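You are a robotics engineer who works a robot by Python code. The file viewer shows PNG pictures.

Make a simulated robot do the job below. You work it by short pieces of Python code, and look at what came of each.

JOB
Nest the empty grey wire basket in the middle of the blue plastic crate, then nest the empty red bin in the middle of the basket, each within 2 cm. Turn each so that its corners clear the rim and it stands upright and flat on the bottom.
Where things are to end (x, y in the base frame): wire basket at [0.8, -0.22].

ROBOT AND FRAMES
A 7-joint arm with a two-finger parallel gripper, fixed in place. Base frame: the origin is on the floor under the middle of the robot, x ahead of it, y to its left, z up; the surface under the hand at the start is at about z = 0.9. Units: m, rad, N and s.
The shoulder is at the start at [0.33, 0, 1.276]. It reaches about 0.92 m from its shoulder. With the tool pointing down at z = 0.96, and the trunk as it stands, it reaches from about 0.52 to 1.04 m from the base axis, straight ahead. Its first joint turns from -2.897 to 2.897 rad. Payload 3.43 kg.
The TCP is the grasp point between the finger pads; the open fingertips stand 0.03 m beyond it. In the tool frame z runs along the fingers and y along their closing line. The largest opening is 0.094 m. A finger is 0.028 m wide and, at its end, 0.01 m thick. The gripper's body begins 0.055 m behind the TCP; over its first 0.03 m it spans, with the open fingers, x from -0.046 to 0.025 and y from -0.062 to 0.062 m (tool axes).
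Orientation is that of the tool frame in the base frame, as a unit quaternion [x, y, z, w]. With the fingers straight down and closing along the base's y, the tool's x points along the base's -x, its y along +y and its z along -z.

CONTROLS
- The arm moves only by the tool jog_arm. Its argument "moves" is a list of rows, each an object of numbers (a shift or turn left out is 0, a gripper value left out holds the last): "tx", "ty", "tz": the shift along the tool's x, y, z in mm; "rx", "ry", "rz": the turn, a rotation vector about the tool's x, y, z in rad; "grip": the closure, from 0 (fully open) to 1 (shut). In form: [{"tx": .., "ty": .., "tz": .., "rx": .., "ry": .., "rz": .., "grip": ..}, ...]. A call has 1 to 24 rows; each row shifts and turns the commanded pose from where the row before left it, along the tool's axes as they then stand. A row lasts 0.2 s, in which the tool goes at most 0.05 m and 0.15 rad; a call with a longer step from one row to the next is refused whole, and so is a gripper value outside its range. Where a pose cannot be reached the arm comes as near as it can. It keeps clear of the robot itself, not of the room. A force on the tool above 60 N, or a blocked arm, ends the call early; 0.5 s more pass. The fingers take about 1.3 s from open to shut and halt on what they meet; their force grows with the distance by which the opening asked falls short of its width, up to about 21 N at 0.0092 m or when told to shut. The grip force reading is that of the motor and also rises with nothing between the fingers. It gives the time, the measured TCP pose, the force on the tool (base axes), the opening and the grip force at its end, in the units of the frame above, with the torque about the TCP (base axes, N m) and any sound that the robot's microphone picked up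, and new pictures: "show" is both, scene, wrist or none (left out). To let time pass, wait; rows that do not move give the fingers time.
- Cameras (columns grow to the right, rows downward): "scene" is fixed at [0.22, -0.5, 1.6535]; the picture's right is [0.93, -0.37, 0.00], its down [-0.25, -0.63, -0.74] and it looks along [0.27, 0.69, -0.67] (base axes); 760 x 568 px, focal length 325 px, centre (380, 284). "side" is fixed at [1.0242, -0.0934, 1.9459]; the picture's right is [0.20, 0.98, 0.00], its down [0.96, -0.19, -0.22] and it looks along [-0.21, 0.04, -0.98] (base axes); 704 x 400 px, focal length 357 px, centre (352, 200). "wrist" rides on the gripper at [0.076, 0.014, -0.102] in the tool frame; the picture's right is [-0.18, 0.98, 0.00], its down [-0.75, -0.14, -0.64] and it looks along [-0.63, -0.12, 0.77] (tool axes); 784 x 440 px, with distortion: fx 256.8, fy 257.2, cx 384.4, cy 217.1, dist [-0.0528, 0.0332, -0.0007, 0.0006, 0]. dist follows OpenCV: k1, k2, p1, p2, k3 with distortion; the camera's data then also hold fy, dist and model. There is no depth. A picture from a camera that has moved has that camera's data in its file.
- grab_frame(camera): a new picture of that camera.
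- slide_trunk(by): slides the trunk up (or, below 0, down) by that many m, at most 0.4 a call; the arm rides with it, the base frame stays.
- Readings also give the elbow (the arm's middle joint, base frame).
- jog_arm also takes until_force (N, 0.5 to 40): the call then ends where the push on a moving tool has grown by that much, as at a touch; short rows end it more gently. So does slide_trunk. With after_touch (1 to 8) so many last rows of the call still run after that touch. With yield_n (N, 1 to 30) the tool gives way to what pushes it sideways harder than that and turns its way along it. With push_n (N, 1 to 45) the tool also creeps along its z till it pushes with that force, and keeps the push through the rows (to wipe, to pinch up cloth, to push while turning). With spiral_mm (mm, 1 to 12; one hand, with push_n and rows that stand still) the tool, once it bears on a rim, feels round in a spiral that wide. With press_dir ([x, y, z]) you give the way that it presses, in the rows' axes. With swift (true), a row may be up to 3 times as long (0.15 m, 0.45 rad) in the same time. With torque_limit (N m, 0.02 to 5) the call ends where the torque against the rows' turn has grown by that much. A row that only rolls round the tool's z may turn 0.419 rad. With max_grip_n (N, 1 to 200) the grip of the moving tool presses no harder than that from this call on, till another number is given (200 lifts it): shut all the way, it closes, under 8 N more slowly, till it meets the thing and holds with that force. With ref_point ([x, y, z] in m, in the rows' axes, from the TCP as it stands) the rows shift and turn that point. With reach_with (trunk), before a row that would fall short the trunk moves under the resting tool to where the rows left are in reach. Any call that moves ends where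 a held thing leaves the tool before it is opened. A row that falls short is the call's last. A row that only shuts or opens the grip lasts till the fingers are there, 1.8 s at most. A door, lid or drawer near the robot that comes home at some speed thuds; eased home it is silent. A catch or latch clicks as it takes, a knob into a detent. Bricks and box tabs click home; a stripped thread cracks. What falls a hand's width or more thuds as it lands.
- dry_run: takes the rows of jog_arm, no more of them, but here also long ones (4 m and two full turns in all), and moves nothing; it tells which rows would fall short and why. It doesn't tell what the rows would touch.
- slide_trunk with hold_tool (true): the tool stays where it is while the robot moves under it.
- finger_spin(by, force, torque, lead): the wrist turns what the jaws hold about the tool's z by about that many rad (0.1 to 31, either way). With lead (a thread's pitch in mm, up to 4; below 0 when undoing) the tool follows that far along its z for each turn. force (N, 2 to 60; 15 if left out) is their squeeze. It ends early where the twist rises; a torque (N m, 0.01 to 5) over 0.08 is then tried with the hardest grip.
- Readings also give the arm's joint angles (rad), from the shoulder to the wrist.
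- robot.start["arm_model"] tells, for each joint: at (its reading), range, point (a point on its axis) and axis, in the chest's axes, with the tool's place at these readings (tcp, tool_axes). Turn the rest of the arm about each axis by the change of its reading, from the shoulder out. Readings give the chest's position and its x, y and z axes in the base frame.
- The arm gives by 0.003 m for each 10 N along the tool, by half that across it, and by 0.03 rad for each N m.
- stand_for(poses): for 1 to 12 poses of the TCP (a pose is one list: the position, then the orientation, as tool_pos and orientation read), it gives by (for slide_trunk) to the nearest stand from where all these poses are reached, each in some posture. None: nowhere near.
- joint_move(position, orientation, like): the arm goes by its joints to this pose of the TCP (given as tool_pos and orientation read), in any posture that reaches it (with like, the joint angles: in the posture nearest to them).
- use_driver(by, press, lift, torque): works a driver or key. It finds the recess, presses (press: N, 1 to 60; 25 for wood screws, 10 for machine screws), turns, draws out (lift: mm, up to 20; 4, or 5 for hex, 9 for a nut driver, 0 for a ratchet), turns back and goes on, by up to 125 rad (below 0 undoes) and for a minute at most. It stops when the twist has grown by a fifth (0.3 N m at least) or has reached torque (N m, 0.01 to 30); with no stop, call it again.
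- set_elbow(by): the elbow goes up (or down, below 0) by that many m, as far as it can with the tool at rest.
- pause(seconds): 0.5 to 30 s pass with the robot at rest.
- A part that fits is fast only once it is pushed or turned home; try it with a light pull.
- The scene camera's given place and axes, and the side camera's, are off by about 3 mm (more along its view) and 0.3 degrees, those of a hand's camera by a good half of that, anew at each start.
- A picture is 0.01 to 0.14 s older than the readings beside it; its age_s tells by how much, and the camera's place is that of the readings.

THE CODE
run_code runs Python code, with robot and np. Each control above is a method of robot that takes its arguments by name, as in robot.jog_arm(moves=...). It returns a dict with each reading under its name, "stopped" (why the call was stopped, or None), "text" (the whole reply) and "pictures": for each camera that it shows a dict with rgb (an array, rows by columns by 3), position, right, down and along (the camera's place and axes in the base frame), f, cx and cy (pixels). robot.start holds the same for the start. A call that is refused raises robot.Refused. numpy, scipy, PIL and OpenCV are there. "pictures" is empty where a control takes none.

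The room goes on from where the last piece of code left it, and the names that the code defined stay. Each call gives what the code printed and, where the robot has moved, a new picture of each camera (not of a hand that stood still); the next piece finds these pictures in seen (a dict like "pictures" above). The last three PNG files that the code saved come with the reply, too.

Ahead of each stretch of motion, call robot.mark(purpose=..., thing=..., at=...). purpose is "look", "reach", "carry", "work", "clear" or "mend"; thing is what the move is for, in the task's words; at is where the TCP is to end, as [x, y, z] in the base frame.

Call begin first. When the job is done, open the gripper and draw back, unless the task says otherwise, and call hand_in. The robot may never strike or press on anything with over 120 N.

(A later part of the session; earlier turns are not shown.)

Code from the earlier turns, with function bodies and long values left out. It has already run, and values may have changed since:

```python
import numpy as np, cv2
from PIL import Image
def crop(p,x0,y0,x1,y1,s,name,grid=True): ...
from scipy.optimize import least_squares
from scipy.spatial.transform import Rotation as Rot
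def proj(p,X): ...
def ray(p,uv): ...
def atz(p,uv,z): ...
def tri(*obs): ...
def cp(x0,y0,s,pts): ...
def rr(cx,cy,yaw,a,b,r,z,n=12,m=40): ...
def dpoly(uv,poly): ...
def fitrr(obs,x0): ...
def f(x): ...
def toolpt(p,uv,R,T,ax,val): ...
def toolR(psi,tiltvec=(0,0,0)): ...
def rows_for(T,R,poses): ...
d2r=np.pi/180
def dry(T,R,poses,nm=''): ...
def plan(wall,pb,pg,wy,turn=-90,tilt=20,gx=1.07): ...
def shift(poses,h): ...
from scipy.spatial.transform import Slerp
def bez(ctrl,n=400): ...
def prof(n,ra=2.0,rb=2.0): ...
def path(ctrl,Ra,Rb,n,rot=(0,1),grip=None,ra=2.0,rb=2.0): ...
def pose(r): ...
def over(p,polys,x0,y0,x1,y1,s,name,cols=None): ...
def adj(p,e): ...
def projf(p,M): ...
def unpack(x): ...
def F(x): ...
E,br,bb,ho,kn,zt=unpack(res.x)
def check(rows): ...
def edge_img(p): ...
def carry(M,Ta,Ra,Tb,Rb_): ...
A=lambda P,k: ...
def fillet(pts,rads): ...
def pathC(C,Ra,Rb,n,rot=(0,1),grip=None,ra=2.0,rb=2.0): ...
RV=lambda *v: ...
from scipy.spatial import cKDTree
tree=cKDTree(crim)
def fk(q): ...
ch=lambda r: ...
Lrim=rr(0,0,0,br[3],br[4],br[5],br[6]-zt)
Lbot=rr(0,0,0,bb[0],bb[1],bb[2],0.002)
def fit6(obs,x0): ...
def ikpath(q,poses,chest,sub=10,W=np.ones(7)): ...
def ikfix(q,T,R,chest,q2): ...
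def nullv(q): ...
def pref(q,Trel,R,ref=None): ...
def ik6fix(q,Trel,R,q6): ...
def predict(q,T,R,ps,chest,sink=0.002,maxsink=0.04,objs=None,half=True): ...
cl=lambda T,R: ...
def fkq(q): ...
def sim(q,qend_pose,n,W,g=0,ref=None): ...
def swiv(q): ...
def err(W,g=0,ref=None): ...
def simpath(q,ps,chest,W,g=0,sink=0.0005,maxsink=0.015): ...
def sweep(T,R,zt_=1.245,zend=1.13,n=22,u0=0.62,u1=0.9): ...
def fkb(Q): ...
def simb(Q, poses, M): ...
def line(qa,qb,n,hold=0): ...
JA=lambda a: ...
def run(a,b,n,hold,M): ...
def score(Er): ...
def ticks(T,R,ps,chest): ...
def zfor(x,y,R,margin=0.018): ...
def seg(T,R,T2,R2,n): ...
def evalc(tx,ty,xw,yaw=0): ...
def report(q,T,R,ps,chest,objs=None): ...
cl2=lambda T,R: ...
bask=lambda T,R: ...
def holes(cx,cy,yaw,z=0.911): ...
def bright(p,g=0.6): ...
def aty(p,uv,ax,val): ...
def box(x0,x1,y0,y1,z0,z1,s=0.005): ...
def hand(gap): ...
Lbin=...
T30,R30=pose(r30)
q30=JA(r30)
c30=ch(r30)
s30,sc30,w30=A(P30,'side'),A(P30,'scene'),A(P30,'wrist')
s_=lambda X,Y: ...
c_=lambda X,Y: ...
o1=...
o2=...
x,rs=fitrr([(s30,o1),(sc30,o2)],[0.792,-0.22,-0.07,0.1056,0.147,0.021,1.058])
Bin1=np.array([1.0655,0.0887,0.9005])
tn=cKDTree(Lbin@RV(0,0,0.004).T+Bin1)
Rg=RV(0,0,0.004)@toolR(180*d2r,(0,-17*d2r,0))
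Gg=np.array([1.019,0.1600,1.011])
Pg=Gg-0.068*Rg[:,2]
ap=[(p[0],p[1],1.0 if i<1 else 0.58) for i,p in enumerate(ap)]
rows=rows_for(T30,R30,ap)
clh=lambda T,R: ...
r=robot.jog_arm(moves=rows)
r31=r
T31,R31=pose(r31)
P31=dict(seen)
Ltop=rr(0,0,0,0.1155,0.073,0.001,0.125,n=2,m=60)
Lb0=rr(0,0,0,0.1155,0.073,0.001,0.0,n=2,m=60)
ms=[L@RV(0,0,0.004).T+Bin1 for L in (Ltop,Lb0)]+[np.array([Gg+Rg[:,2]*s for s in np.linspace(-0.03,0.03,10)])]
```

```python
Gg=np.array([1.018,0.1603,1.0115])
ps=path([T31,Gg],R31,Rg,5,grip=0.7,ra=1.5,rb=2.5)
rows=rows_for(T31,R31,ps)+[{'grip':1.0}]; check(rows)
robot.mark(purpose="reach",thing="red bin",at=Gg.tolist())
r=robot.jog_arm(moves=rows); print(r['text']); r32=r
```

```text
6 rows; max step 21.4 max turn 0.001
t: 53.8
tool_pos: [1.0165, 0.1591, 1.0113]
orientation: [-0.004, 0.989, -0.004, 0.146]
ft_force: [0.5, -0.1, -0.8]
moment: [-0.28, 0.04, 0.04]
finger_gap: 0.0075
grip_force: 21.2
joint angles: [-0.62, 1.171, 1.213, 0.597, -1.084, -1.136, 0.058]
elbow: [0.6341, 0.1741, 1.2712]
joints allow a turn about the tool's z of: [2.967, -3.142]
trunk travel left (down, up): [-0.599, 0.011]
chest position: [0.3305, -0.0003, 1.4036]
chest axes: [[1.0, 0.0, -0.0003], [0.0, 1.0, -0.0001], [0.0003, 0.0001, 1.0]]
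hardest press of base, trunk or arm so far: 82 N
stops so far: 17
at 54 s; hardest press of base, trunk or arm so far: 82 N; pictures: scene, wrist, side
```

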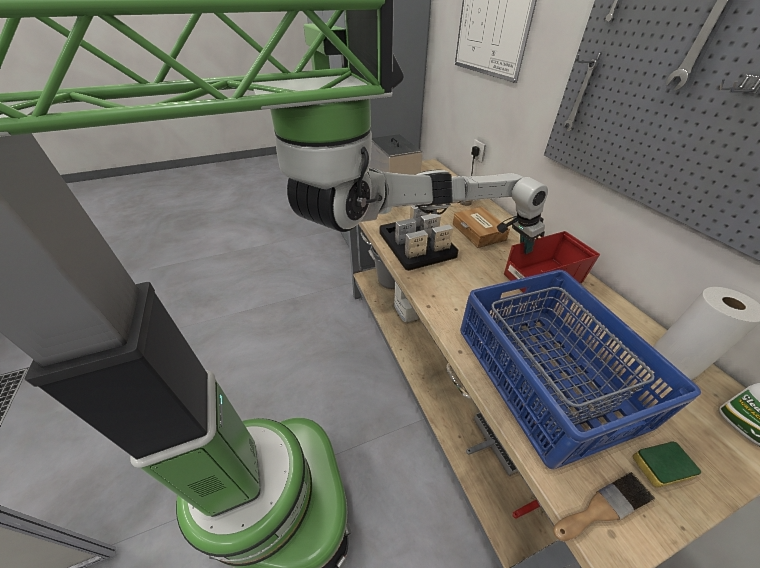

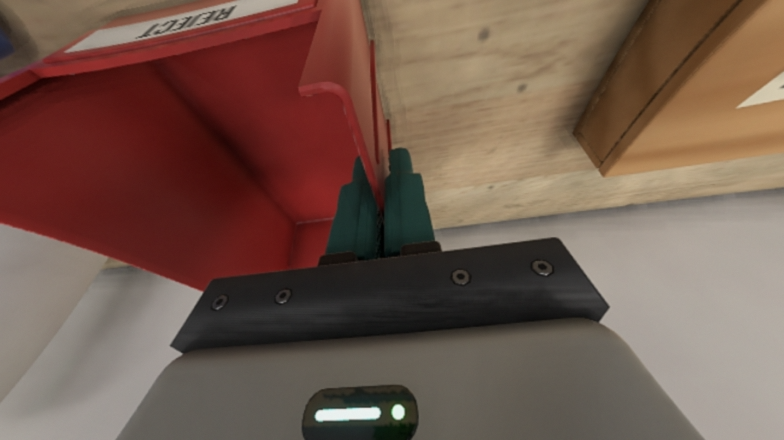

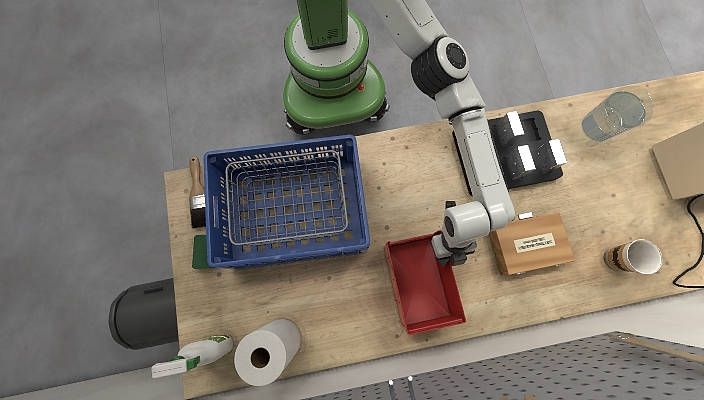

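```python
P32=dict(seen); T32,R32=pose(r32)
ps=path([T32,T32+[0.003,0,0.055]],R32,R32,4,ra=2,rb=2); rows=rows_for(T32,R32,ps); check(rows)
robot.mark(purpose="carry",thing="red bin",at=[0.865,-0.176,1.025])
r=robot.jog_arm(moves=rows); print(r['text']); r33=r
```

```text
4 rows; max step 20.7 max turn 0.0
t: 55.0
tool_pos: [1.0195, 0.1581, 1.0669]
orientation: [-0.003, 0.99, 0.004, 0.144]
ft_force: [0.0, 0.0, -3.4]
moment: [0.24, 0.17, -0.01]
finger_gap: 0.0074
grip_force: 21.1
joint angles: [-0.656, 1.244, 1.251, 0.698, -1.114, -1.229, -0.01]
elbow: [0.6355, 0.1866, 1.2986]
joints allow a turn about the tool's z of: [2.967, -2.967]
trunk travel left (down, up): [-0.599, 0.011]
chest position: [0.3302, 0.0008, 1.405]
chest axes: [[1.0, 0.0, -0.0003], [0.0, 1.0, -0.0001], [0.0003, 0.0001, 1.0]]
hardest press of base, trunk or arm so far: 82 N
stops so far: 17
at 55 s; hardest press of base, trunk or arm so far: 82 N; pictures: scene, wrist, side
```

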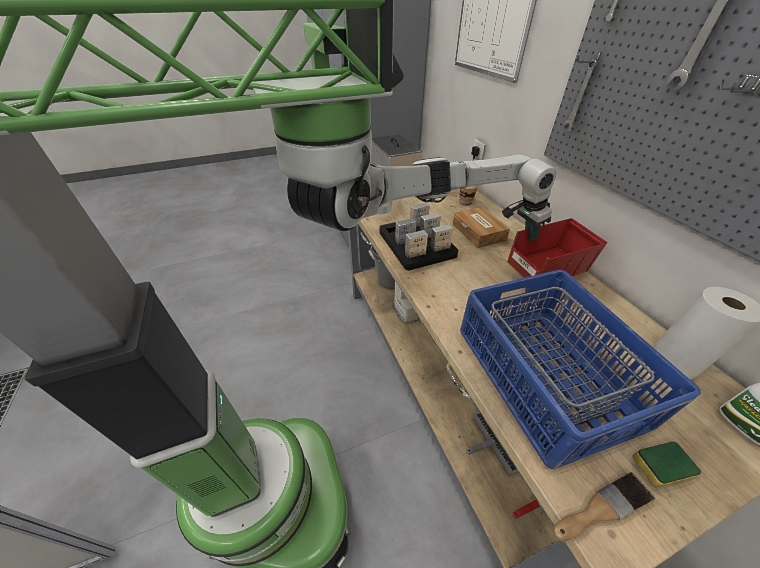

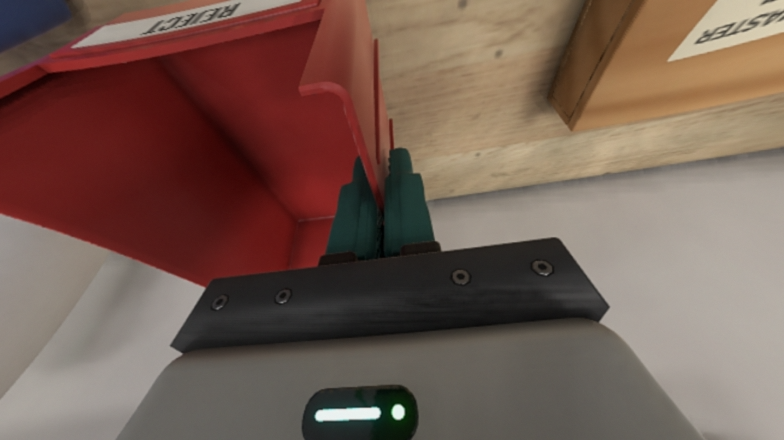

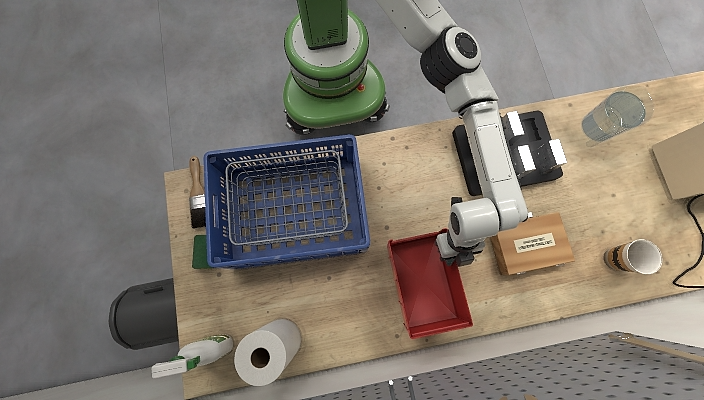

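```python
P33=dict(seen); T33,R33=pose(r33); q33=JA(r33); c33=ch(r33)
Nh_R=R32.T@RV(0,0,0.004); Nh_t=R32.T@(Bin1+[-0.001,0,0]-T32)
ms=[(L@Nh_R.T+Nh_t)@R33.T+T33 for L in (Ltop,Lb0)]
over(A(P33,'side'),ms,375,215,485,345,8,'a.png'); over(A(P33,'scene'),ms,495,200,625,290,9,'b.png')
a,b_=bright(P32['wrist'],0.8)['rgb'],bright(P33['wrist'],0.8)['rgb']
im=np.vstack([cv2.resize(np.ascontiguousarray(z[0:300,0:420]),None,fx=2,fy=2,interpolation=cv2.INTER_CUBIC) for z in (a,b_)]); Image.fromarray(im).save('c.png')
print(Rot.from_matrix(R33@R32.T).as_rotvec().round(3))
```

```text
[0.016 0.004 0.   ]
at 55 s; hardest press of base, trunk or arm so far: 82 N; pictures: a.png, b.png, c.png
```

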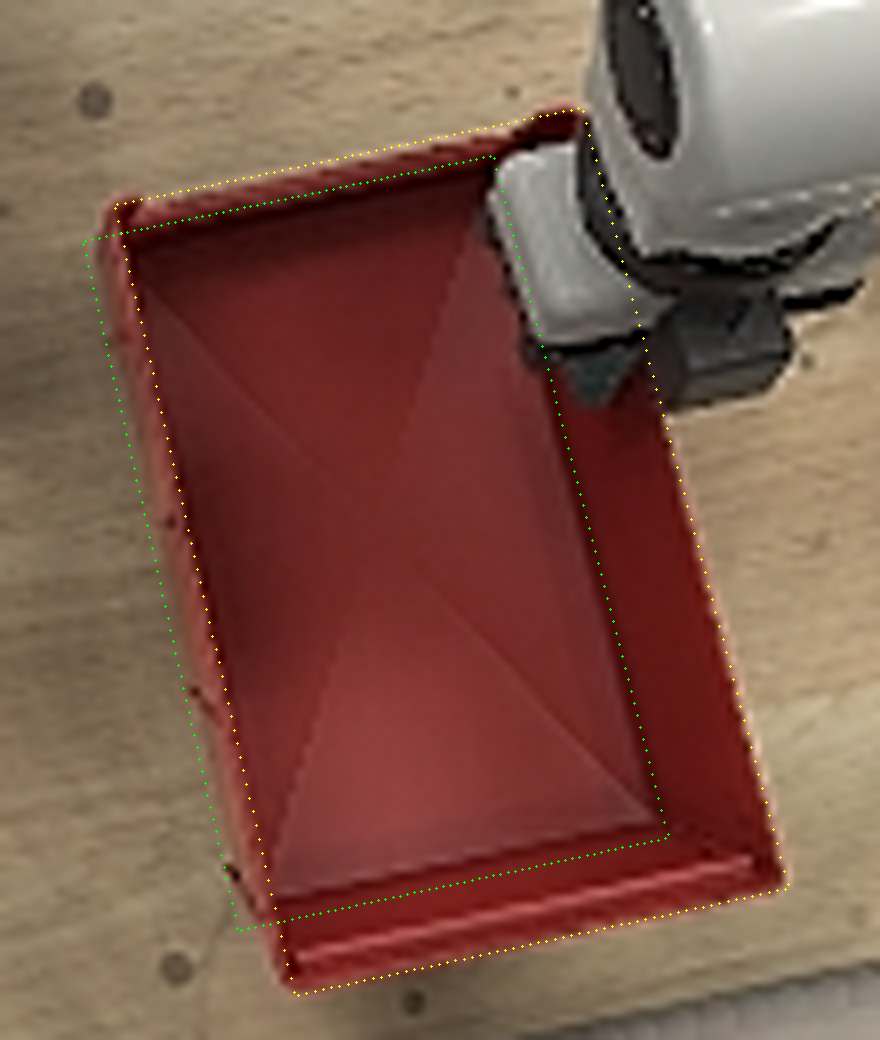

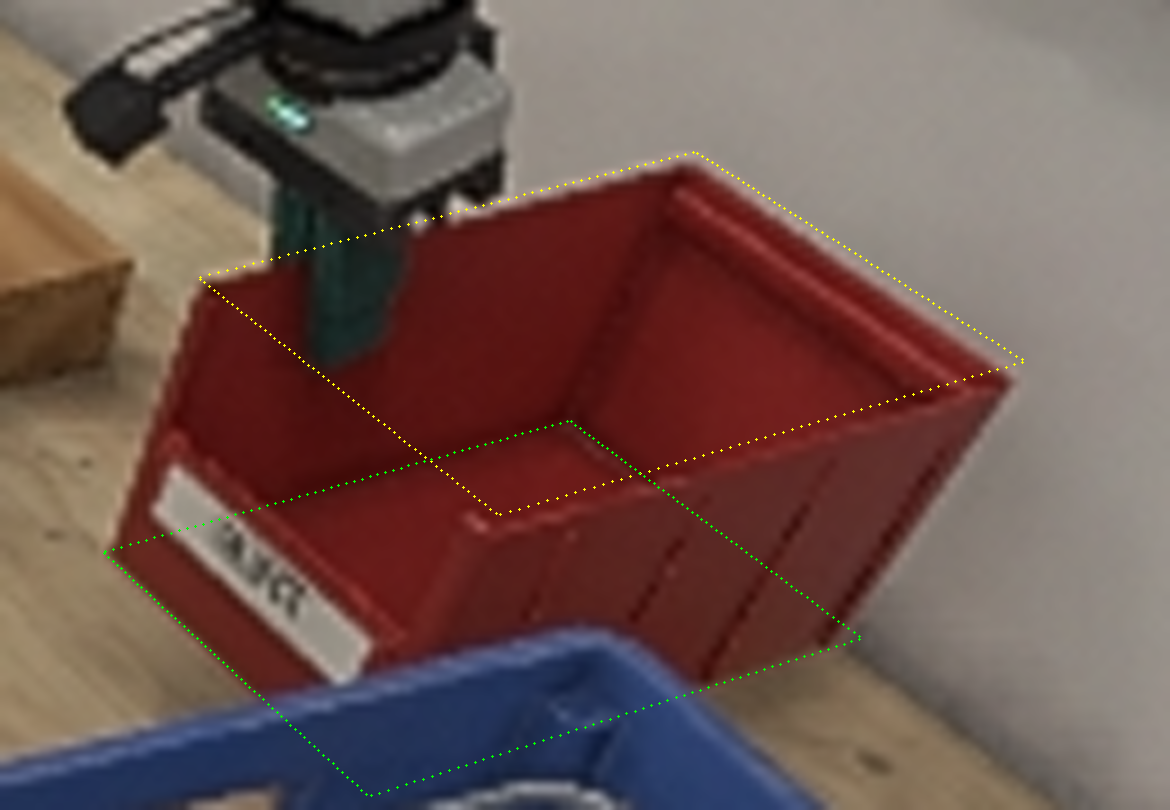

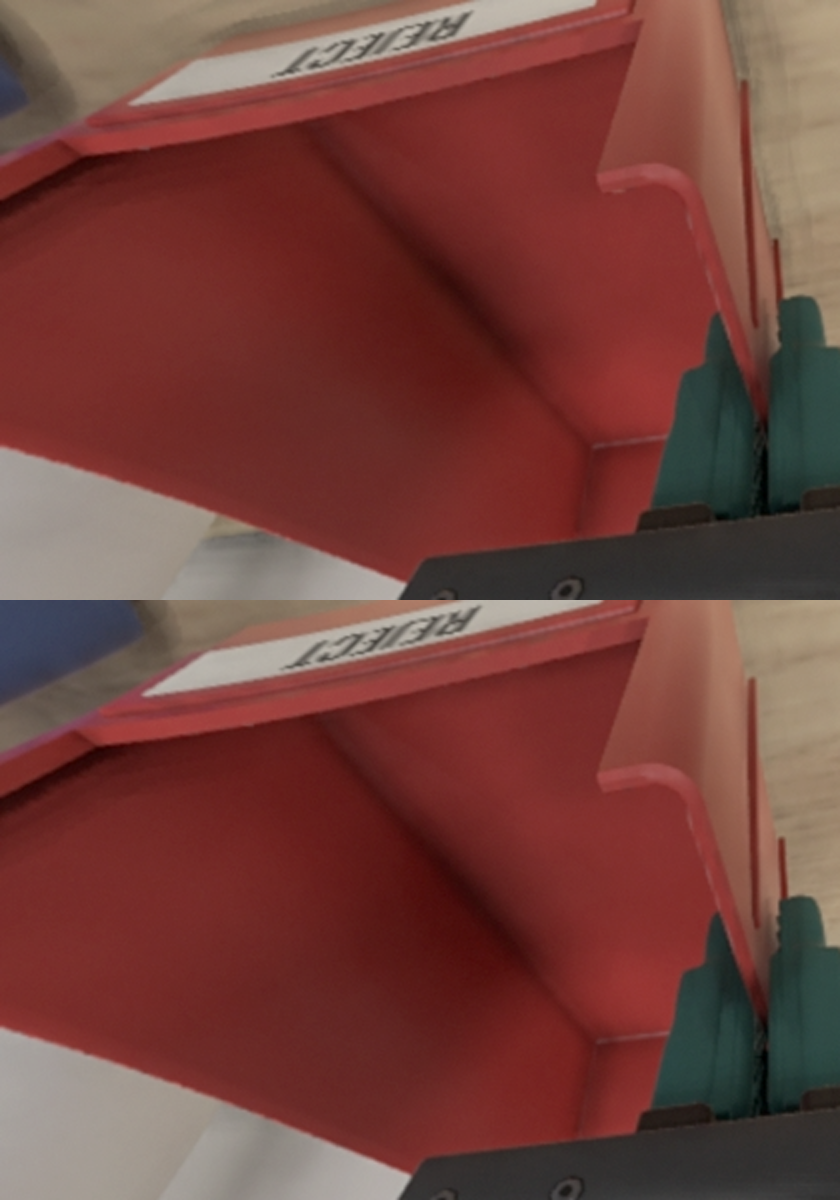

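```python
w32,w33=A(P32,'wrist'),A(P33,'wrist'); h=lambda X,Y:(X/2-0.5,Y/2-0.5)
pairs=[(h(130,104),h(143,95),0,0.9505),(h(82,156),h(100,145),0,0.953),(h(593,447),h(597,443),2,0.908),(h(598,178),h(598,175),2,1.025),(h(640,42),h(643,38),0,0.953),(h(756,327),h(757,327),2,1.011),(h(745,80),h(752,79),2,0.906),(h(777,240),h(782,239),2,0.906)]
Xs=np.array([aty(w32,a,ax,v) for a,_,ax,v in pairs]); print(Xs.round(3))
Xl=(Xs-T32)@R32
def f(x):
    Rm=Rot.from_rotvec(x[:3]).as_matrix(); X=(Xl@Rm.T+x[3:])@R33.T+T33
    return np.r_[(proj(w33,X)-np.array([p[1] for p in pairs])).ravel(),x[3:]/0.001]
s=least_squares(f,np.zeros(6),x_scale=0.01); print('in-hand turn (base axes)',(R33@s.x[:3]).round(3),'shift',s.x[3:].round(4),np.abs(s.fun).max().round(2))
dR=Rot.from_rotvec(s.x[:3]).as_matrix(); Nh_R=dR@R32.T@RV(0,0,0.004); Nh_t=dR@R32.T@(Bin1+[-0.001,0,0]-T32)+s.x[3:]
print('bin tilt now',Rot.from_matrix(R33@Nh_R).as_rotvec().round(3))
binw=lambda T,R: (Lbin@Nh_R.T+Nh_t)@R.T+T
Bk=np.array([0.7905,-0.2188,0.911]); Bkyaw=-0.069
bk=np.vstack([Lbot*(1-w)+Lrim*w for w in np.linspace(0,1,25)])@RV(0,0,Bkyaw).T+Bk
rimbk=np.vstack([rr(Bk[0],Bk[1],Bkyaw,br[3]+a,br[4]+a,br[5],1.0585+b_,m=120) for a,b_ in ((0,.003),(.003,0),(-.003,0))]); tb=cKDTree(np.vstack([bk,rimbk]))
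Rn=RV(0,0,-np.pi/2+Bkyaw)@Nh_R.T; Tn=np.array([Bk[0]-0.002,Bk[1],0.9165])-Rn@Nh_t; print('set-down TCP',Tn.round(4),'tool z',Rn[:,2].round(3))
Rlv=RV(0,0,0.004)@Nh_R.T
top=1.222; Tab=np.array([Tn[0],Tn[1],1.205])
C=np.vstack([fillet([T33,(1.018,0.15,top),(0.99,-0.02,top),(Tn[0],Tn[1],top),Tab],[(0.05,0.05),(0.07,0.07),(0.05,0.015)])])
def pathR(C,n,Rf_,ra=2,rb=2):
    s=np.r_[0,np.cumsum(np.linalg.norm(np.diff(C,axis=0),axis=1))]; s/=s[-1]
    return [(np.array([np.interp(u,s,C[:,i]) for i in range(3)]),Rf_(u)) for u in prof(n,ra,rb)]
sl=Slerp([0,1],Rot.from_matrix([R33,Rlv]))
def Rof(u,u0=0.2,u1=0.93):
    w=np.clip((u-u0)/(u1-u0),0,1); return RV(0,0,(-np.pi/2+Bkyaw-0.004)*w)@sl(min(1,u/0.2)).as_matrix()
car=pathR(C,21,Rof,ra=2.5,rb=3.5); rows=rows_for(T33,R33,car); check(rows)
roll=cKDTree(np.array([[1.145+0.062*np.cos(a),-0.317+0.062*np.sin(a),z] for a in np.linspace(0,6.28,60) for z in np.arange(0.9,1.14,0.01)]))
def cln(T,R):
    B=binw(T,R);H=hand(0.008)@R.T+T
    return 'bin: crate %.3f basket %.3f roll %.3f xmax %.3f low %.3f | hand: crate %.3f basket %.3f'%(tree.query(B)[0].min(),tb.query(B)[0].min(),roll.query(B)[0].min(),B[:,0].max(),B[:,2].min(),tree.query(H)[0].min(),tb.query(H)[0].min())
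dn=seg(Tab,Rn,Tn,Rn,4)
report(q33,T33,R33,car+dn,c33,cln)
print(robot.dry_run(moves=rows_for(T33,R33,car+[(Tn,Rn)]))['text'])
```

```text
[[0.95  0.02  0.946]
 [0.953 0.019 0.964]
 [1.169 0.024 0.908]
 [0.946 0.15  1.025]
 [0.953 0.146 0.961]
 [0.988 0.162 1.011]
 [0.985 0.162 0.906]
 [1.045 0.163 0.906]]
in-hand turn (base axes) [ 0.021 -0.001 -0.002] shift [0.0001 0.001  0.0021] 2.08
bin tilt now [0.037 0.003 0.002]
set-down TCP [ 0.8613 -0.1755  1.0294] tool z [-0.047 -0.286 -0.957]
21 rows; max step 28.6 max turn 0.125
[1.019 0.158 1.073] q1 -0.67..-0.66 q2 med 1.252 max 1.300 q4 0.71 q6 -1.24 q7 -0.02 bin: crate 0.046 basket 0.109 roll 0.270 xmax 1.183 low 0.954 | hand: crate 0.145 basket 0.207
[1.019 0.157 1.09 ] q1 -0.68..-0.67 q2 med 1.270 max 1.329 q4 0.74 q6 -1.27 q7 -0.03 bin: crate 0.046 basket 0.108 roll 0.269 xmax 1.183 low 0.972 | hand: crate 0.151 basket 0.212
[1.019 0.155 1.118] q1 -0.69..-0.68 q2 med 1.302 max 1.370 q4 0.78 q6 -1.32 q7 -0.05 bin: crate 0.044 basket 0.107 roll 0.268 xmax 1.183 low 1.002 | hand: crate 0.165 basket 0.223
[1.019 0.154 1.147] q1 -0.70..-0.69 q2 med 1.335 max 1.410 q4 0.80 q6 -1.36 q7 -0.06 bin: crate 0.043 basket 0.105 roll 0.267 xmax 1.182 low 1.033 | hand: crate 0.183 basket 0.238
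[1.018 0.152 1.175] q1 -0.71..-0.69 q2 med 1.369 max 1.449 q4 0.82 q6 -1.40 q7 -0.05 bin: crate 0.042 basket 0.103 roll 0.262 xmax 1.182 low 1.062 | hand: crate 0.191 basket 0.254
[1.017 0.144 1.202] q1 -0.71..-0.69 q2 med 1.401 max 1.487 q4 0.82 q6 -1.44 q7 0.07 bin: crate 0.045 basket 0.101 roll 0.235 xmax 1.179 low 1.089 | hand: crate 0.196 basket 0.258
[1.013 0.122 1.219] q1 -0.71..-0.68 q2 med 1.417 max 1.513 q4 0.85 q6 -1.47 q7 0.15 bin: crate 0.043 basket 0.093 roll 0.197 xmax 1.172 low 1.106 | hand: crate 0.188 basket 0.248
[1.009 0.094 1.222] q1 -0.69..-0.66 q2 med 1.416 max 1.520 q4 0.89 q6 -1.49 q7 0.22 bin: crate 0.040 basket 0.078 roll 0.159 xmax 1.161 low 1.109 | hand: crate 0.170 basket 0.227
[1.004 0.066 1.222] q1 -0.67..-0.64 q2 med 1.412 max 1.521 q4 0.92 q6 -1.49 q7 0.29 bin: crate 0.040 basket 0.062 roll 0.129 xmax 1.148 low 1.109 | hand: crate 0.152 basket 0.207
[0.999 0.038 1.222] q1 -0.65..-0.62 q2 med 1.410 max 1.522 q4 0.94 q6 -1.50 q7 0.37 bin: crate 0.040 basket 0.050 roll 0.113 xmax 1.132 low 1.109 | hand: crate 0.137 basket 0.188
[0.992 0.01  1.222] q1 -0.63..-0.59 q2 med 1.409 max 1.522 q4 0.97 q6 -1.51 q7 0.44 bin: crate 0.040 basket 0.048 roll 0.112 xmax 1.112 low 1.109 | hand: crate 0.127 basket 0.171
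[ 0.982 -0.016  1.222] q1 -0.61..-0.57 q2 med 1.406 max 1.521 q4 1.01 q6 -1.52 q7 0.51 bin: crate 0.040 basket 0.048 roll 0.111 xmax 1.087 low 1.109 | hand: crate 0.121 basket 0.156
[ 0.968 -0.042  1.222] q1 -0.60..-0.56 q2 med 1.401 max 1.520 q4 1.05 q6 -1.54 q7 0.57 bin: crate 0.040 basket 0.048 roll 0.102 xmax 1.057 low 1.109 | hand: crate 0.120 basket 0.143
[ 0.952 -0.065  1.222] q1 -0.59..-0.55 q2 med 1.396 max 1.519 q4 1.10 q6 -1.55 q7 0.63 bin: crate 0.040 basket 0.048 roll 0.099 xmax 1.024 low 1.109 | hand: crate 0.120 basket 0.134
[ 0.934 -0.087  1.222] q1 -0.58..-0.54 q2 med 1.392 max 1.519 q4 1.16 q6 -1.56 q7 0.68 bin: crate 0.040 basket 0.048 roll 0.113 xmax 0.987 low 1.109 | hand: crate 0.120 basket 0.129
[ 0.916 -0.109  1.222] q1 -0.56..-0.52 q2 med 1.390 max 1.519 q4 1.21 q6 -1.58 q7 0.74 bin: crate 0.040 basket 0.048 roll 0.140 xmax 0.949 low 1.109 | hand: crate 0.120 basket 0.128
[ 0.898 -0.131  1.222] q1 -0.54..-0.50 q2 med 1.388 max 1.519 q4 1.25 q6 -1.59 q7 0.80 bin: crate 0.044 basket 0.048 roll 0.174 xmax 0.911 low 1.109 | hand: crate 0.122 basket 0.128
[ 0.88  -0.153  1.221] q1 -0.52..-0.47 q2 med 1.386 max 1.519 q4 1.28 q6 -1.60 q7 0.86 bin: crate 0.063 basket 0.048 roll 0.210 xmax 0.887 low 1.108 | hand: crate 0.126 basket 0.126
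[ 0.867 -0.169  1.217] q1 -0.51..-0.47 q2 med 1.379 max 1.514 q4 1.33 q6 -1.59 q7 0.81 bin: crate 0.074 basket 0.049 roll 0.222 xmax 0.875 low 1.104 | hand: crate 0.126 basket 0.123
[ 0.861 -0.175  1.209] q1 -0.50..-0.46 q2 med 1.370 max 1.505 q4 1.35 q6 -1.57 q7 0.79 bin: crate 0.066 basket 0.046 roll 0.227 xmax 0.869 low 1.096 | hand: crate 0.121 basket 0.116
[ 0.861 -0.176  1.205] q1 -0.50..-0.47 q2 med 1.366 max 1.500 q4 1.35 q6 -1.56 q7 0.79 bin: crate 0.064 basket 0.043 roll 0.227 xmax 0.869 low 1.092 | hand: crate 0.118 basket 0.112
[ 0.861 -0.176  1.161] q1 -0.50..-0.48 q2 med 1.315 max 1.438 q4 1.34 q6 -1.50 q7 0.82 bin: crate 0.060 basket 0.028 roll 0.227 xmax 0.869 low 1.048 | hand: crate 0.083 basket 0.070
[ 0.861 -0.176  1.117] q1 -0.50..-0.49 q2 med 1.265 max 1.371 q4 1.31 q6 -1.44 q7 0.85 bin: crate 0.060 basket 0.027 roll 0.227 xmax 0.869 low 1.004 | hand: crate 0.060 basket 0.031
[ 0.861 -0.176  1.073] q1 -0.49..-0.49 q2 med 1.217 max 1.323 q4 1.27 q6 -1.37 q7 0.89 bin: crate 0.060 basket 0.024 roll 0.227 xmax 0.869 low 0.960 | hand: crate 0.051 basket 0.015
[ 0.861 -0.176  1.029] q1 -0.48..-0.48 q2 med 1.166 max 1.269 q4 1.21 q6 -1.30 q7 0.93 bin: crate 0.060 basket 0.021 roll 0.227 xmax 0.869 low 0.916 | hand: crate 0.020 basket 0.010
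every row is in reach
at 55 s; hardest press of base, trunk or arm so far: 82 N; pictures: scene, wrist, side
```

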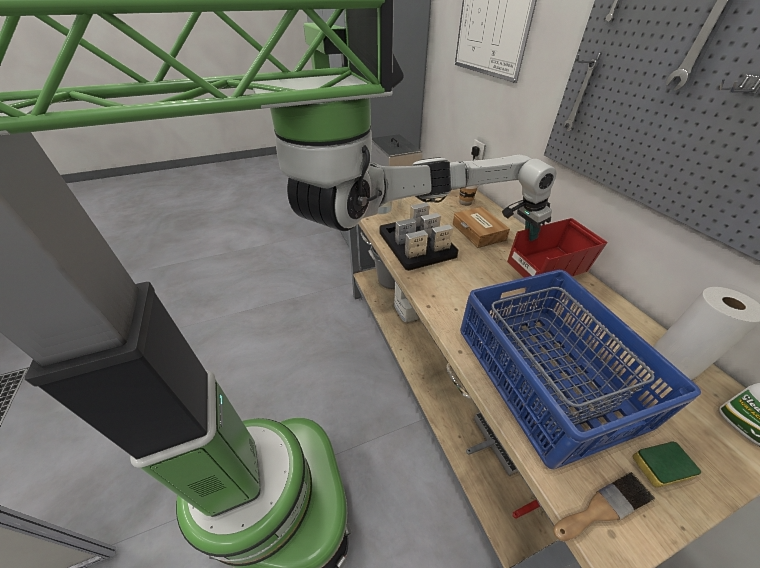

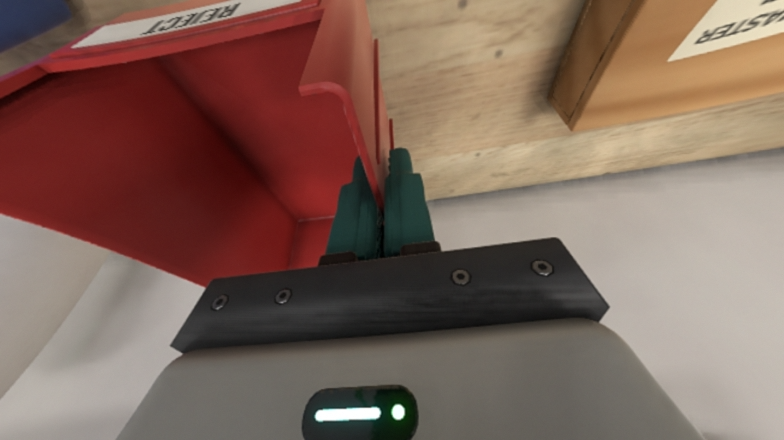

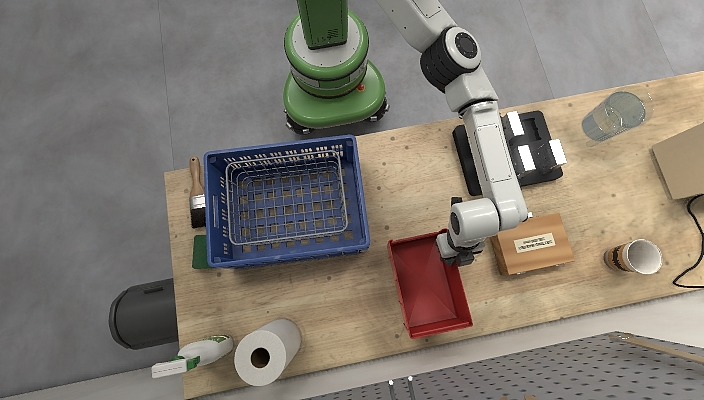

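```python
import inspect
qq=report(q33,T33,R33,car,c33,cln)
print(robot.dry_run(moves=rows)['text'])
print(Bk,Bkyaw)
print(Nh_R,Nh_t)
```

```text
[1.019 0.158 1.073] q1 -0.67..-0.66 q2 med 1.252 max 1.300 q4 0.71 q6 -1.24 q7 -0.02 bin: crate 0.046 basket 0.109 roll 0.270 xmax 1.183 low 0.954 | hand: crate 0.145 basket 0.207
[1.019 0.157 1.09 ] q1 -0.68..-0.67 q2 med 1.270 max 1.329 q4 0.74 q6 -1.27 q7 -0.03 bin: crate 0.046 basket 0.108 roll 0.269 xmax 1.183 low 0.972 | hand: crate 0.151 basket 0.212
[1.019 0.155 1.118] q1 -0.69..-0.68 q2 med 1.302 max 1.370 q4 0.78 q6 -1.32 q7 -0.05 bin: crate 0.044 basket 0.107 roll 0.268 xmax 1.183 low 1.002 | hand: crate 0.165 basket 0.223
[1.019 0.154 1.147] q1 -0.70..-0.69 q2 med 1.335 max 1.410 q4 0.80 q6 -1.36 q7 -0.06 bin: crate 0.043 basket 0.105 roll 0.267 xmax 1.182 low 1.033 | hand: crate 0.183 basket 0.238
[1.018 0.152 1.175] q1 -0.71..-0.69 q2 med 1.369 max 1.449 q4 0.82 q6 -1.40 q7 -0.05 bin: crate 0.042 basket 0.103 roll 0.262 xmax 1.182 low 1.062 | hand: crate 0.191 basket 0.254
[1.017 0.144 1.202] q1 -0.71..-0.69 q2 med 1.401 max 1.487 q4 0.82 q6 -1.44 q7 0.07 bin: crate 0.045 basket 0.101 roll 0.235 xmax 1.179 low 1.089 | hand: crate 0.196 basket 0.258
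[1.013 0.122 1.219] q1 -0.71..-0.68 q2 med 1.417 max 1.513 q4 0.85 q6 -1.47 q7 0.15 bin: crate 0.043 basket 0.093 roll 0.197 xmax 1.172 low 1.106 | hand: crate 0.188 basket 0.248
[1.009 0.094 1.222] q1 -0.69..-0.66 q2 med 1.416 max 1.520 q4 0.89 q6 -1.49 q7 0.22 bin: crate 0.040 basket 0.078 roll 0.159 xmax 1.161 low 1.109 | hand: crate 0.170 basket 0.227
[1.004 0.066 1.222] q1 -0.67..-0.64 q2 med 1.412 max 1.521 q4 0.92 q6 -1.49 q7 0.29 bin: crate 0.040 basket 0.062 roll 0.129 xmax 1.148 low 1.109 | hand: crate 0.152 basket 0.207
[0.999 0.038 1.222] q1 -0.65..-0.62 q2 med 1.410 max 1.522 q4 0.94 q6 -1.50 q7 0.37 bin: crate 0.040 basket 0.050 roll 0.113 xmax 1.132 low 1.109 | hand: crate 0.137 basket 0.188
[0.992 0.01  1.222] q1 -0.63..-0.59 q2 med 1.409 max 1.522 q4 0.97 q6 -1.51 q7 0.44 bin: crate 0.040 basket 0.048 roll 0.112 xmax 1.112 low 1.109 | hand: crate 0.127 basket 0.171
[ 0.982 -0.016  1.222] q1 -0.61..-0.57 q2 med 1.406 max 1.521 q4 1.01 q6 -1.52 q7 0.51 bin: crate 0.040 basket 0.048 roll 0.111 xmax 1.087 low 1.109 | hand: crate 0.121 basket 0.156
[ 0.968 -0.042  1.222] q1 -0.60..-0.56 q2 med 1.401 max 1.520 q4 1.05 q6 -1.54 q7 0.57 bin: crate 0.040 basket 0.048 roll 0.102 xmax 1.057 low 1.109 | hand: crate 0.120 basket 0.143
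[ 0.952 -0.065  1.222] q1 -0.59..-0.55 q2 med 1.396 max 1.519 q4 1.10 q6 -1.55 q7 0.63 bin: crate 0.040 basket 0.048 roll 0.099 xmax 1.024 low 1.109 | hand: crate 0.120 basket 0.134
[ 0.934 -0.087  1.222] q1 -0.58..-0.54 q2 med 1.392 max 1.519 q4 1.16 q6 -1.56 q7 0.68 bin: crate 0.040 basket 0.048 roll 0.113 xmax 0.987 low 1.109 | hand: crate 0.120 basket 0.129
[ 0.916 -0.109  1.222] q1 -0.56..-0.52 q2 med 1.390 max 1.519 q4 1.21 q6 -1.58 q7 0.74 bin: crate 0.040 basket 0.048 roll 0.140 xmax 0.949 low 1.109 | hand: crate 0.120 basket 0.128
[ 0.898 -0.131  1.222] q1 -0.54..-0.50 q2 med 1.388 max 1.519 q4 1.25 q6 -1.59 q7 0.80 bin: crate 0.044 basket 0.048 roll 0.174 xmax 0.911 low 1.109 | hand: crate 0.122 basket 0.128
[ 0.88  -0.153  1.221] q1 -0.52..-0.47 q2 med 1.386 max 1.519 q4 1.28 q6 -1.60 q7 0.86 bin: crate 0.063 basket 0.048 roll 0.210 xmax 0.887 low 1.108 | hand: crate 0.126 basket 0.126
[ 0.867 -0.169  1.217] q1 -0.51..-0.47 q2 med 1.379 max 1.514 q4 1.33 q6 -1.59 q7 0.81 bin: crate 0.074 basket 0.049 roll 0.222 xmax 0.875 low 1.104 | hand: crate 0.126 basket 0.123
[ 0.861 -0.175  1.209] q1 -0.50..-0.46 q2 med 1.370 max 1.505 q4 1.35 q6 -1.57 q7 0.79 bin: crate 0.066 basket 0.046 roll 0.227 xmax 0.869 low 1.096 | hand: crate 0.121 basket 0.116
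[ 0.861 -0.176  1.205] q1 -0.50..-0.47 q2 med 1.366 max 1.500 q4 1.35 q6 -1.56 q7 0.79 bin: crate 0.064 basket 0.043 roll 0.227 xmax 0.869 low 1.092 | hand: crate 0.118 basket 0.112
every row is in reach
[ 0.7905 -0.2188  0.911 ] -0.069
[[-0.95756833 -0.0134852  -0.28789066]
 [-0.00496506  0.99952837 -0.03030476]
 [ 0.28816355 -0.02758948 -0.95718367]] [-0.01269637 -0.06646388  0.1238378 ]
at 55 s; hardest press of base, trunk or arm so far: 82 N; pictures: scene, wrist, side
```

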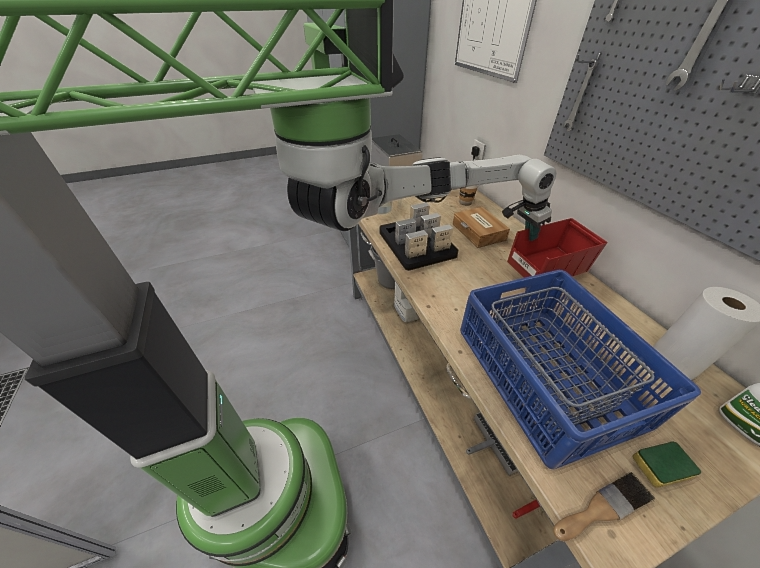

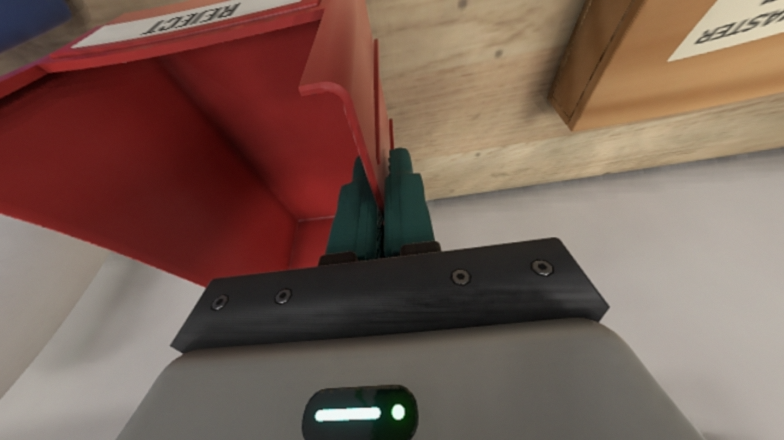

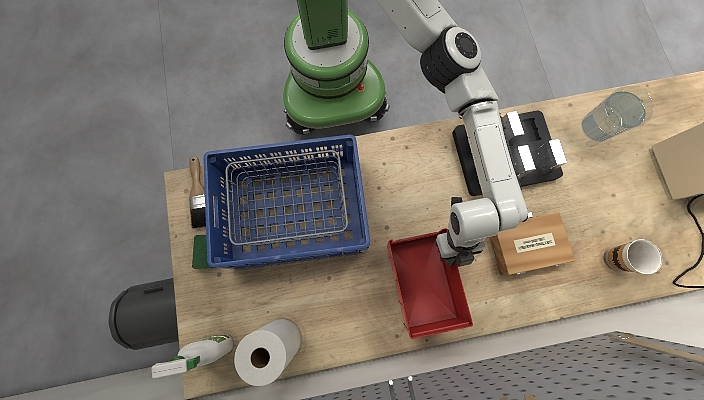

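```python
bul=[0.0005,0.002,0.005,0.008,0.010,0.011,0.011,0.010,0.008,0.006,0.004,0.002,0.001]+[0]*8
car2=[(p[0]+np.array([b,0,0])-np.array([0,0,0.004*np.clip((p[0][2]-1.15)/0.07,0,1)*(i<18)+(0.002 if i==18 else 0)]),p[1],p[2]) for i,(p,b) in enumerate(zip(car,bul))]
rows2=rows_for(T33,R33,car2); check(rows2)
qq=report(q33,T33,R33,car2,c33,cln)
print(robot.dry_run(moves=rows2)['text'])
```

```text
Traceback (most recent call last):
  File "code80", line 2, in <module>
    car2=[(p[0]+np.array([b,0,0])-np.array([0,0,0.004*np.clip((p[0][2]-1.15)/0.07,0,1)*(i<18)+(0.002 if i==18 else 0)]),p[1],p[2]) for i,(p,b) in enumerate(zip(car,bul))]
                                                                                                                             ~^^^
IndexError: tuple index out of range
at 55 s; hardest press of base, trunk or arm so far: 82 N; pictures: none, as the robot has not moved
```

```python
car2=[(p[0]+np.array([b,0,0])-np.array([0,0,0.004*np.clip((p[0][2]-1.15)/0.07,0,1)*(i<18)+(0.002 if i==18 else 0)]),p[1]) for i,(p,b) in enumerate(zip(car,bul))]
rows2=rows_for(T33,R33,car2); check(rows2)
qq=report(q33,T33,R33,car2,c33,cln)
print(robot.dry_run(moves=rows2)['text'])
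```

```text
21 rows; max step 29.3 max turn 0.125
[1.02  0.158 1.073] q1 -0.66..-0.66 q2 med 1.252 max 1.300 q4 0.71 q6 -1.24 q7 -0.02 bin: crate 0.046 basket 0.109 roll 0.270 xmax 1.183 low 0.954 | hand: crate 0.145 basket 0.207
[1.021 0.157 1.09 ] q1 -0.67..-0.66 q2 med 1.272 max 1.330 q4 0.72 q6 -1.27 q7 -0.02 bin: crate 0.046 basket 0.109 roll 0.269 xmax 1.185 low 0.972 | hand: crate 0.152 basket 0.213
[1.024 0.155 1.118] q1 -0.67..-0.66 q2 med 1.307 max 1.372 q4 0.74 q6 -1.31 q7 -0.03 bin: crate 0.045 basket 0.110 roll 0.268 xmax 1.188 low 1.002 | hand: crate 0.166 basket 0.225
[1.027 0.154 1.147] q1 -0.67..-0.66 q2 med 1.343 max 1.414 q4 0.74 q6 -1.35 q7 -0.04 bin: crate 0.044 basket 0.110 roll 0.267 xmax 1.190 low 1.033 | hand: crate 0.184 basket 0.240
[1.028 0.152 1.174] q1 -0.67..-0.65 q2 med 1.378 max 1.452 q4 0.74 q6 -1.39 q7 -0.01 bin: crate 0.043 basket 0.108 roll 0.263 xmax 1.192 low 1.061 | hand: crate 0.194 basket 0.257
[1.028 0.144 1.199] q1 -0.67..-0.65 q2 med 1.410 max 1.486 q4 0.74 q6 -1.42 q7 0.11 bin: crate 0.045 basket 0.104 roll 0.236 xmax 1.190 low 1.086 | hand: crate 0.198 basket 0.262
[1.024 0.122 1.215] q1 -0.66..-0.64 q2 med 1.423 max 1.510 q4 0.78 q6 -1.46 q7 0.19 bin: crate 0.041 basket 0.094 roll 0.196 xmax 1.183 low 1.102 | hand: crate 0.189 basket 0.251
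[1.019 0.094 1.218] q1 -0.66..-0.63 q2 med 1.420 max 1.515 q4 0.82 q6 -1.47 q7 0.25 bin: crate 0.036 basket 0.078 roll 0.157 xmax 1.171 low 1.105 | hand: crate 0.170 basket 0.230
[1.012 0.066 1.218] q1 -0.65..-0.62 q2 med 1.413 max 1.516 q4 0.87 q6 -1.48 q7 0.32 bin: crate 0.036 basket 0.061 roll 0.127 xmax 1.156 low 1.105 | hand: crate 0.151 basket 0.208
[1.005 0.038 1.218] q1 -0.63..-0.60 q2 med 1.409 max 1.516 q4 0.90 q6 -1.49 q7 0.39 bin: crate 0.036 basket 0.048 roll 0.109 xmax 1.138 low 1.105 | hand: crate 0.136 basket 0.188
[0.996 0.01  1.218] q1 -0.61..-0.58 q2 med 1.405 max 1.515 q4 0.95 q6 -1.51 q7 0.45 bin: crate 0.036 basket 0.044 roll 0.109 xmax 1.116 low 1.105 | hand: crate 0.124 basket 0.170
[ 0.984 -0.016  1.218] q1 -0.60..-0.57 q2 med 1.400 max 1.514 q4 0.99 q6 -1.52 q7 0.51 bin: crate 0.036 basket 0.044 roll 0.110 xmax 1.089 low 1.105 | hand: crate 0.118 basket 0.153
[ 0.969 -0.042  1.218] q1 -0.59..-0.56 q2 med 1.396 max 1.513 q4 1.04 q6 -1.53 q7 0.57 bin: crate 0.036 basket 0.044 roll 0.101 xmax 1.058 low 1.105 | hand: crate 0.116 basket 0.140
[ 0.952 -0.065  1.218] q1 -0.59..-0.55 q2 med 1.389 max 1.512 q4 1.10 q6 -1.55 q7 0.63 bin: crate 0.036 basket 0.044 roll 0.099 xmax 1.024 low 1.105 | hand: crate 0.116 basket 0.130
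[ 0.934 -0.087  1.218] q1 -0.58..-0.54 q2 med 1.385 max 1.511 q4 1.16 q6 -1.56 q7 0.69 bin: crate 0.036 basket 0.044 roll 0.113 xmax 0.987 low 1.105 | hand: crate 0.116 basket 0.125
[ 0.916 -0.109  1.218] q1 -0.56..-0.52 q2 med 1.383 max 1.511 q4 1.21 q6 -1.57 q7 0.74 bin: crate 0.036 basket 0.044 roll 0.140 xmax 0.949 low 1.105 | hand: crate 0.116 basket 0.124
[ 0.898 -0.131  1.218] q1 -0.54..-0.50 q2 med 1.381 max 1.512 q4 1.25 q6 -1.59 q7 0.80 bin: crate 0.040 basket 0.044 roll 0.174 xmax 0.911 low 1.105 | hand: crate 0.119 basket 0.124
[ 0.88  -0.153  1.217] q1 -0.52..-0.48 q2 med 1.379 max 1.511 q4 1.28 q6 -1.60 q7 0.86 bin: crate 0.061 basket 0.044 roll 0.210 xmax 0.887 low 1.104 | hand: crate 0.122 basket 0.122
[ 0.867 -0.169  1.215] q1 -0.51..-0.47 q2 med 1.374 max 1.509 q4 1.33 q6 -1.59 q7 0.81 bin: crate 0.073 basket 0.048 roll 0.222 xmax 0.875 low 1.102 | hand: crate 0.125 basket 0.121
[ 0.861 -0.175  1.209] q1 -0.50..-0.46 q2 med 1.367 max 1.502 q4 1.35 q6 -1.57 q7 0.79 bin: crate 0.066 basket 0.046 roll 0.227 xmax 0.869 low 1.096 | hand: crate 0.121 basket 0.116
[ 0.861 -0.176  1.205] q1 -0.50..-0.47 q2 med 1.364 max 1.497 q4 1.35 q6 -1.57 q7 0.79 bin: crate 0.064 basket 0.043 roll 0.227 xmax 0.869 low 1.092 | hand: crate 0.118 basket 0.112
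every row is in reach
at 55 s; hardest press of base, trunk or arm so far: 82 N; pictures: scene, wrist, side
```

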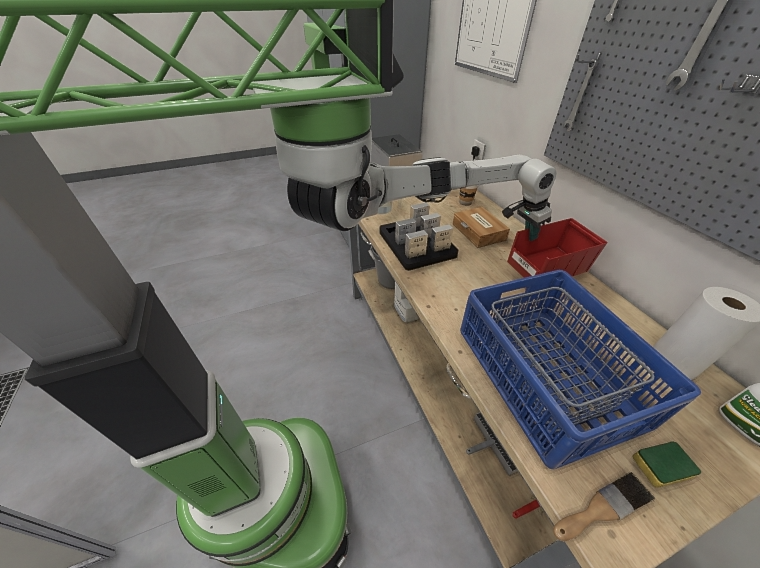

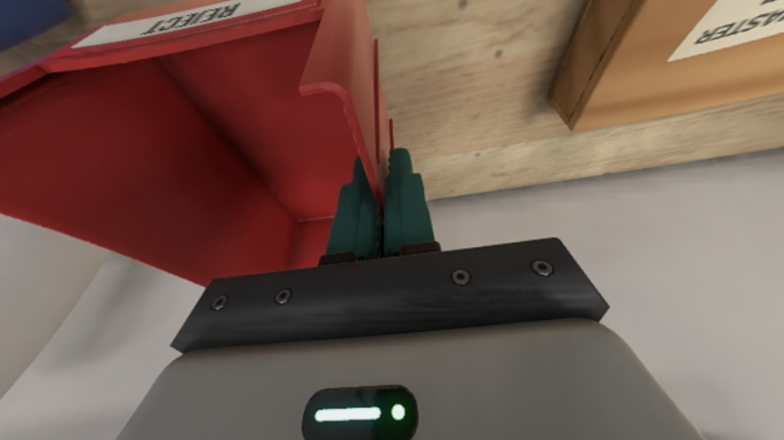

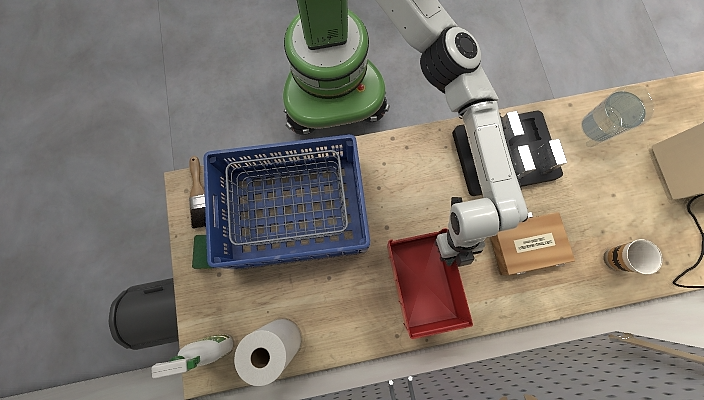

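```python
robot.mark(purpose="carry",thing="red bin",at=[float(v) for v in Tn])
r34=robot.jog_arm(moves=rows2)
print(r34['text'])
```

```text
t: 59.6
tool_pos: [0.8609, -0.1737, 1.2059]
orientation: [0.72, 0.677, -0.116, 0.095]
ft_force: [-0.1, 0.6, -2.8]
moment: [0.13, -0.22, 0.0]
finger_gap: 0.0074
grip_force: 21.4
joint angles: [-0.475, 1.285, 1.234, 1.368, -1.447, -1.635, 0.799]
elbow: [0.6672, 0.133, 1.3178]
joints allow a turn about the tool's z of: [2.094, -3.84]
trunk travel left (down, up): [-0.599, 0.011]
chest position: [0.3307, -0.0001, 1.4098]
chest axes: [[1.0, -0.0001, -0.0003], [0.0001, 1.0, 0.0], [0.0003, 0.0, 1.0]]
hardest press of base, trunk or arm so far: 82 N
stops so far: 17
at 60 s; hardest press of base, trunk or arm so far: 82 N; pictures: scene, wrist, side
```

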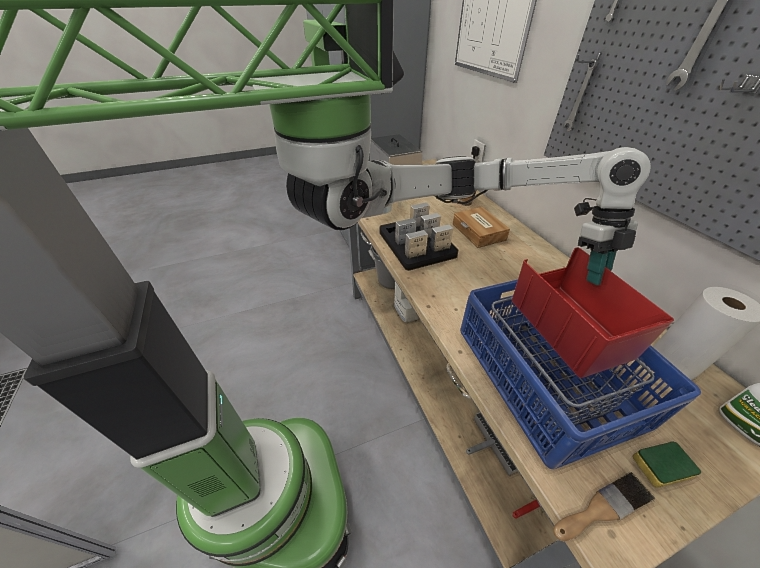

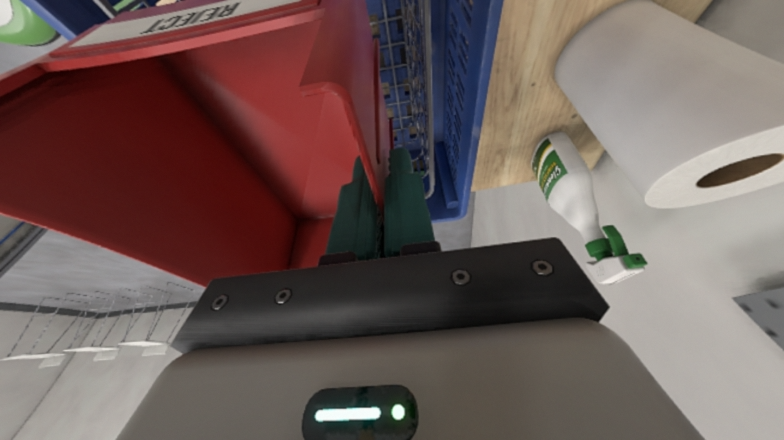

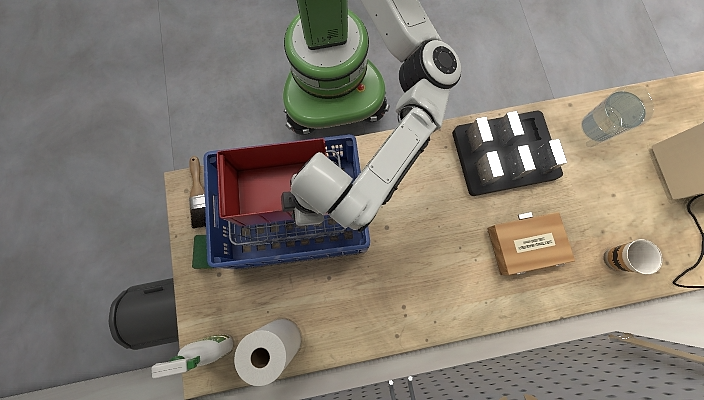

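```python
P34=dict(seen)
T34,R34=pose(r34); q34=JA(r34); c34=ch(r34)
print(T34,Rot.from_matrix(Rn.T@R34).as_rotvec())
W=lambda L,T,R:(L@Nh_R.T+Nh_t)@R.T+T
Rk=RV(0,0,Bkyaw)
rimW=Lrim@Rk.T+Bk
print(rimW.mean(0),rimW[:,2].min(), Lrim.mean(0))
over(A(P34,'scene'),[W(Ltop,T34,R34),W(Lb0,T34,R34),rimW],455,230,710,475,4,'a.png')
over(A(P34,'side'),[W(Ltop,T34,R34),W(Lb0,T34,R34),rimW],195,125,380,280,6,'b.png')
over(A(P34,'wrist'),[W(Ltop,T34,R34),W(Lb0,T34,R34),rimW],0,0,520,300,2,'c.png')
print(R34@Nh_R, R34@Nh_t+T34)
```

```text
[ 0.8609 -0.1737  1.2059] [-0.0094221  -0.00828887  0.00348134]
[ 0.7905     -0.2188      1.05796943] 1.0579694251771583 [-0.         -0.          0.14696943]
[[-0.06935202  0.99754728 -0.00947171]
 [-0.99755812 -0.06926799  0.00892985]
 [ 0.00825187  0.01006789  0.99991527]] [ 0.78912109 -0.21793698  1.09273939]
at 60 s; hardest press of base, trunk or arm so far: 82 N; pictures: a.png, b.png, c.png
```

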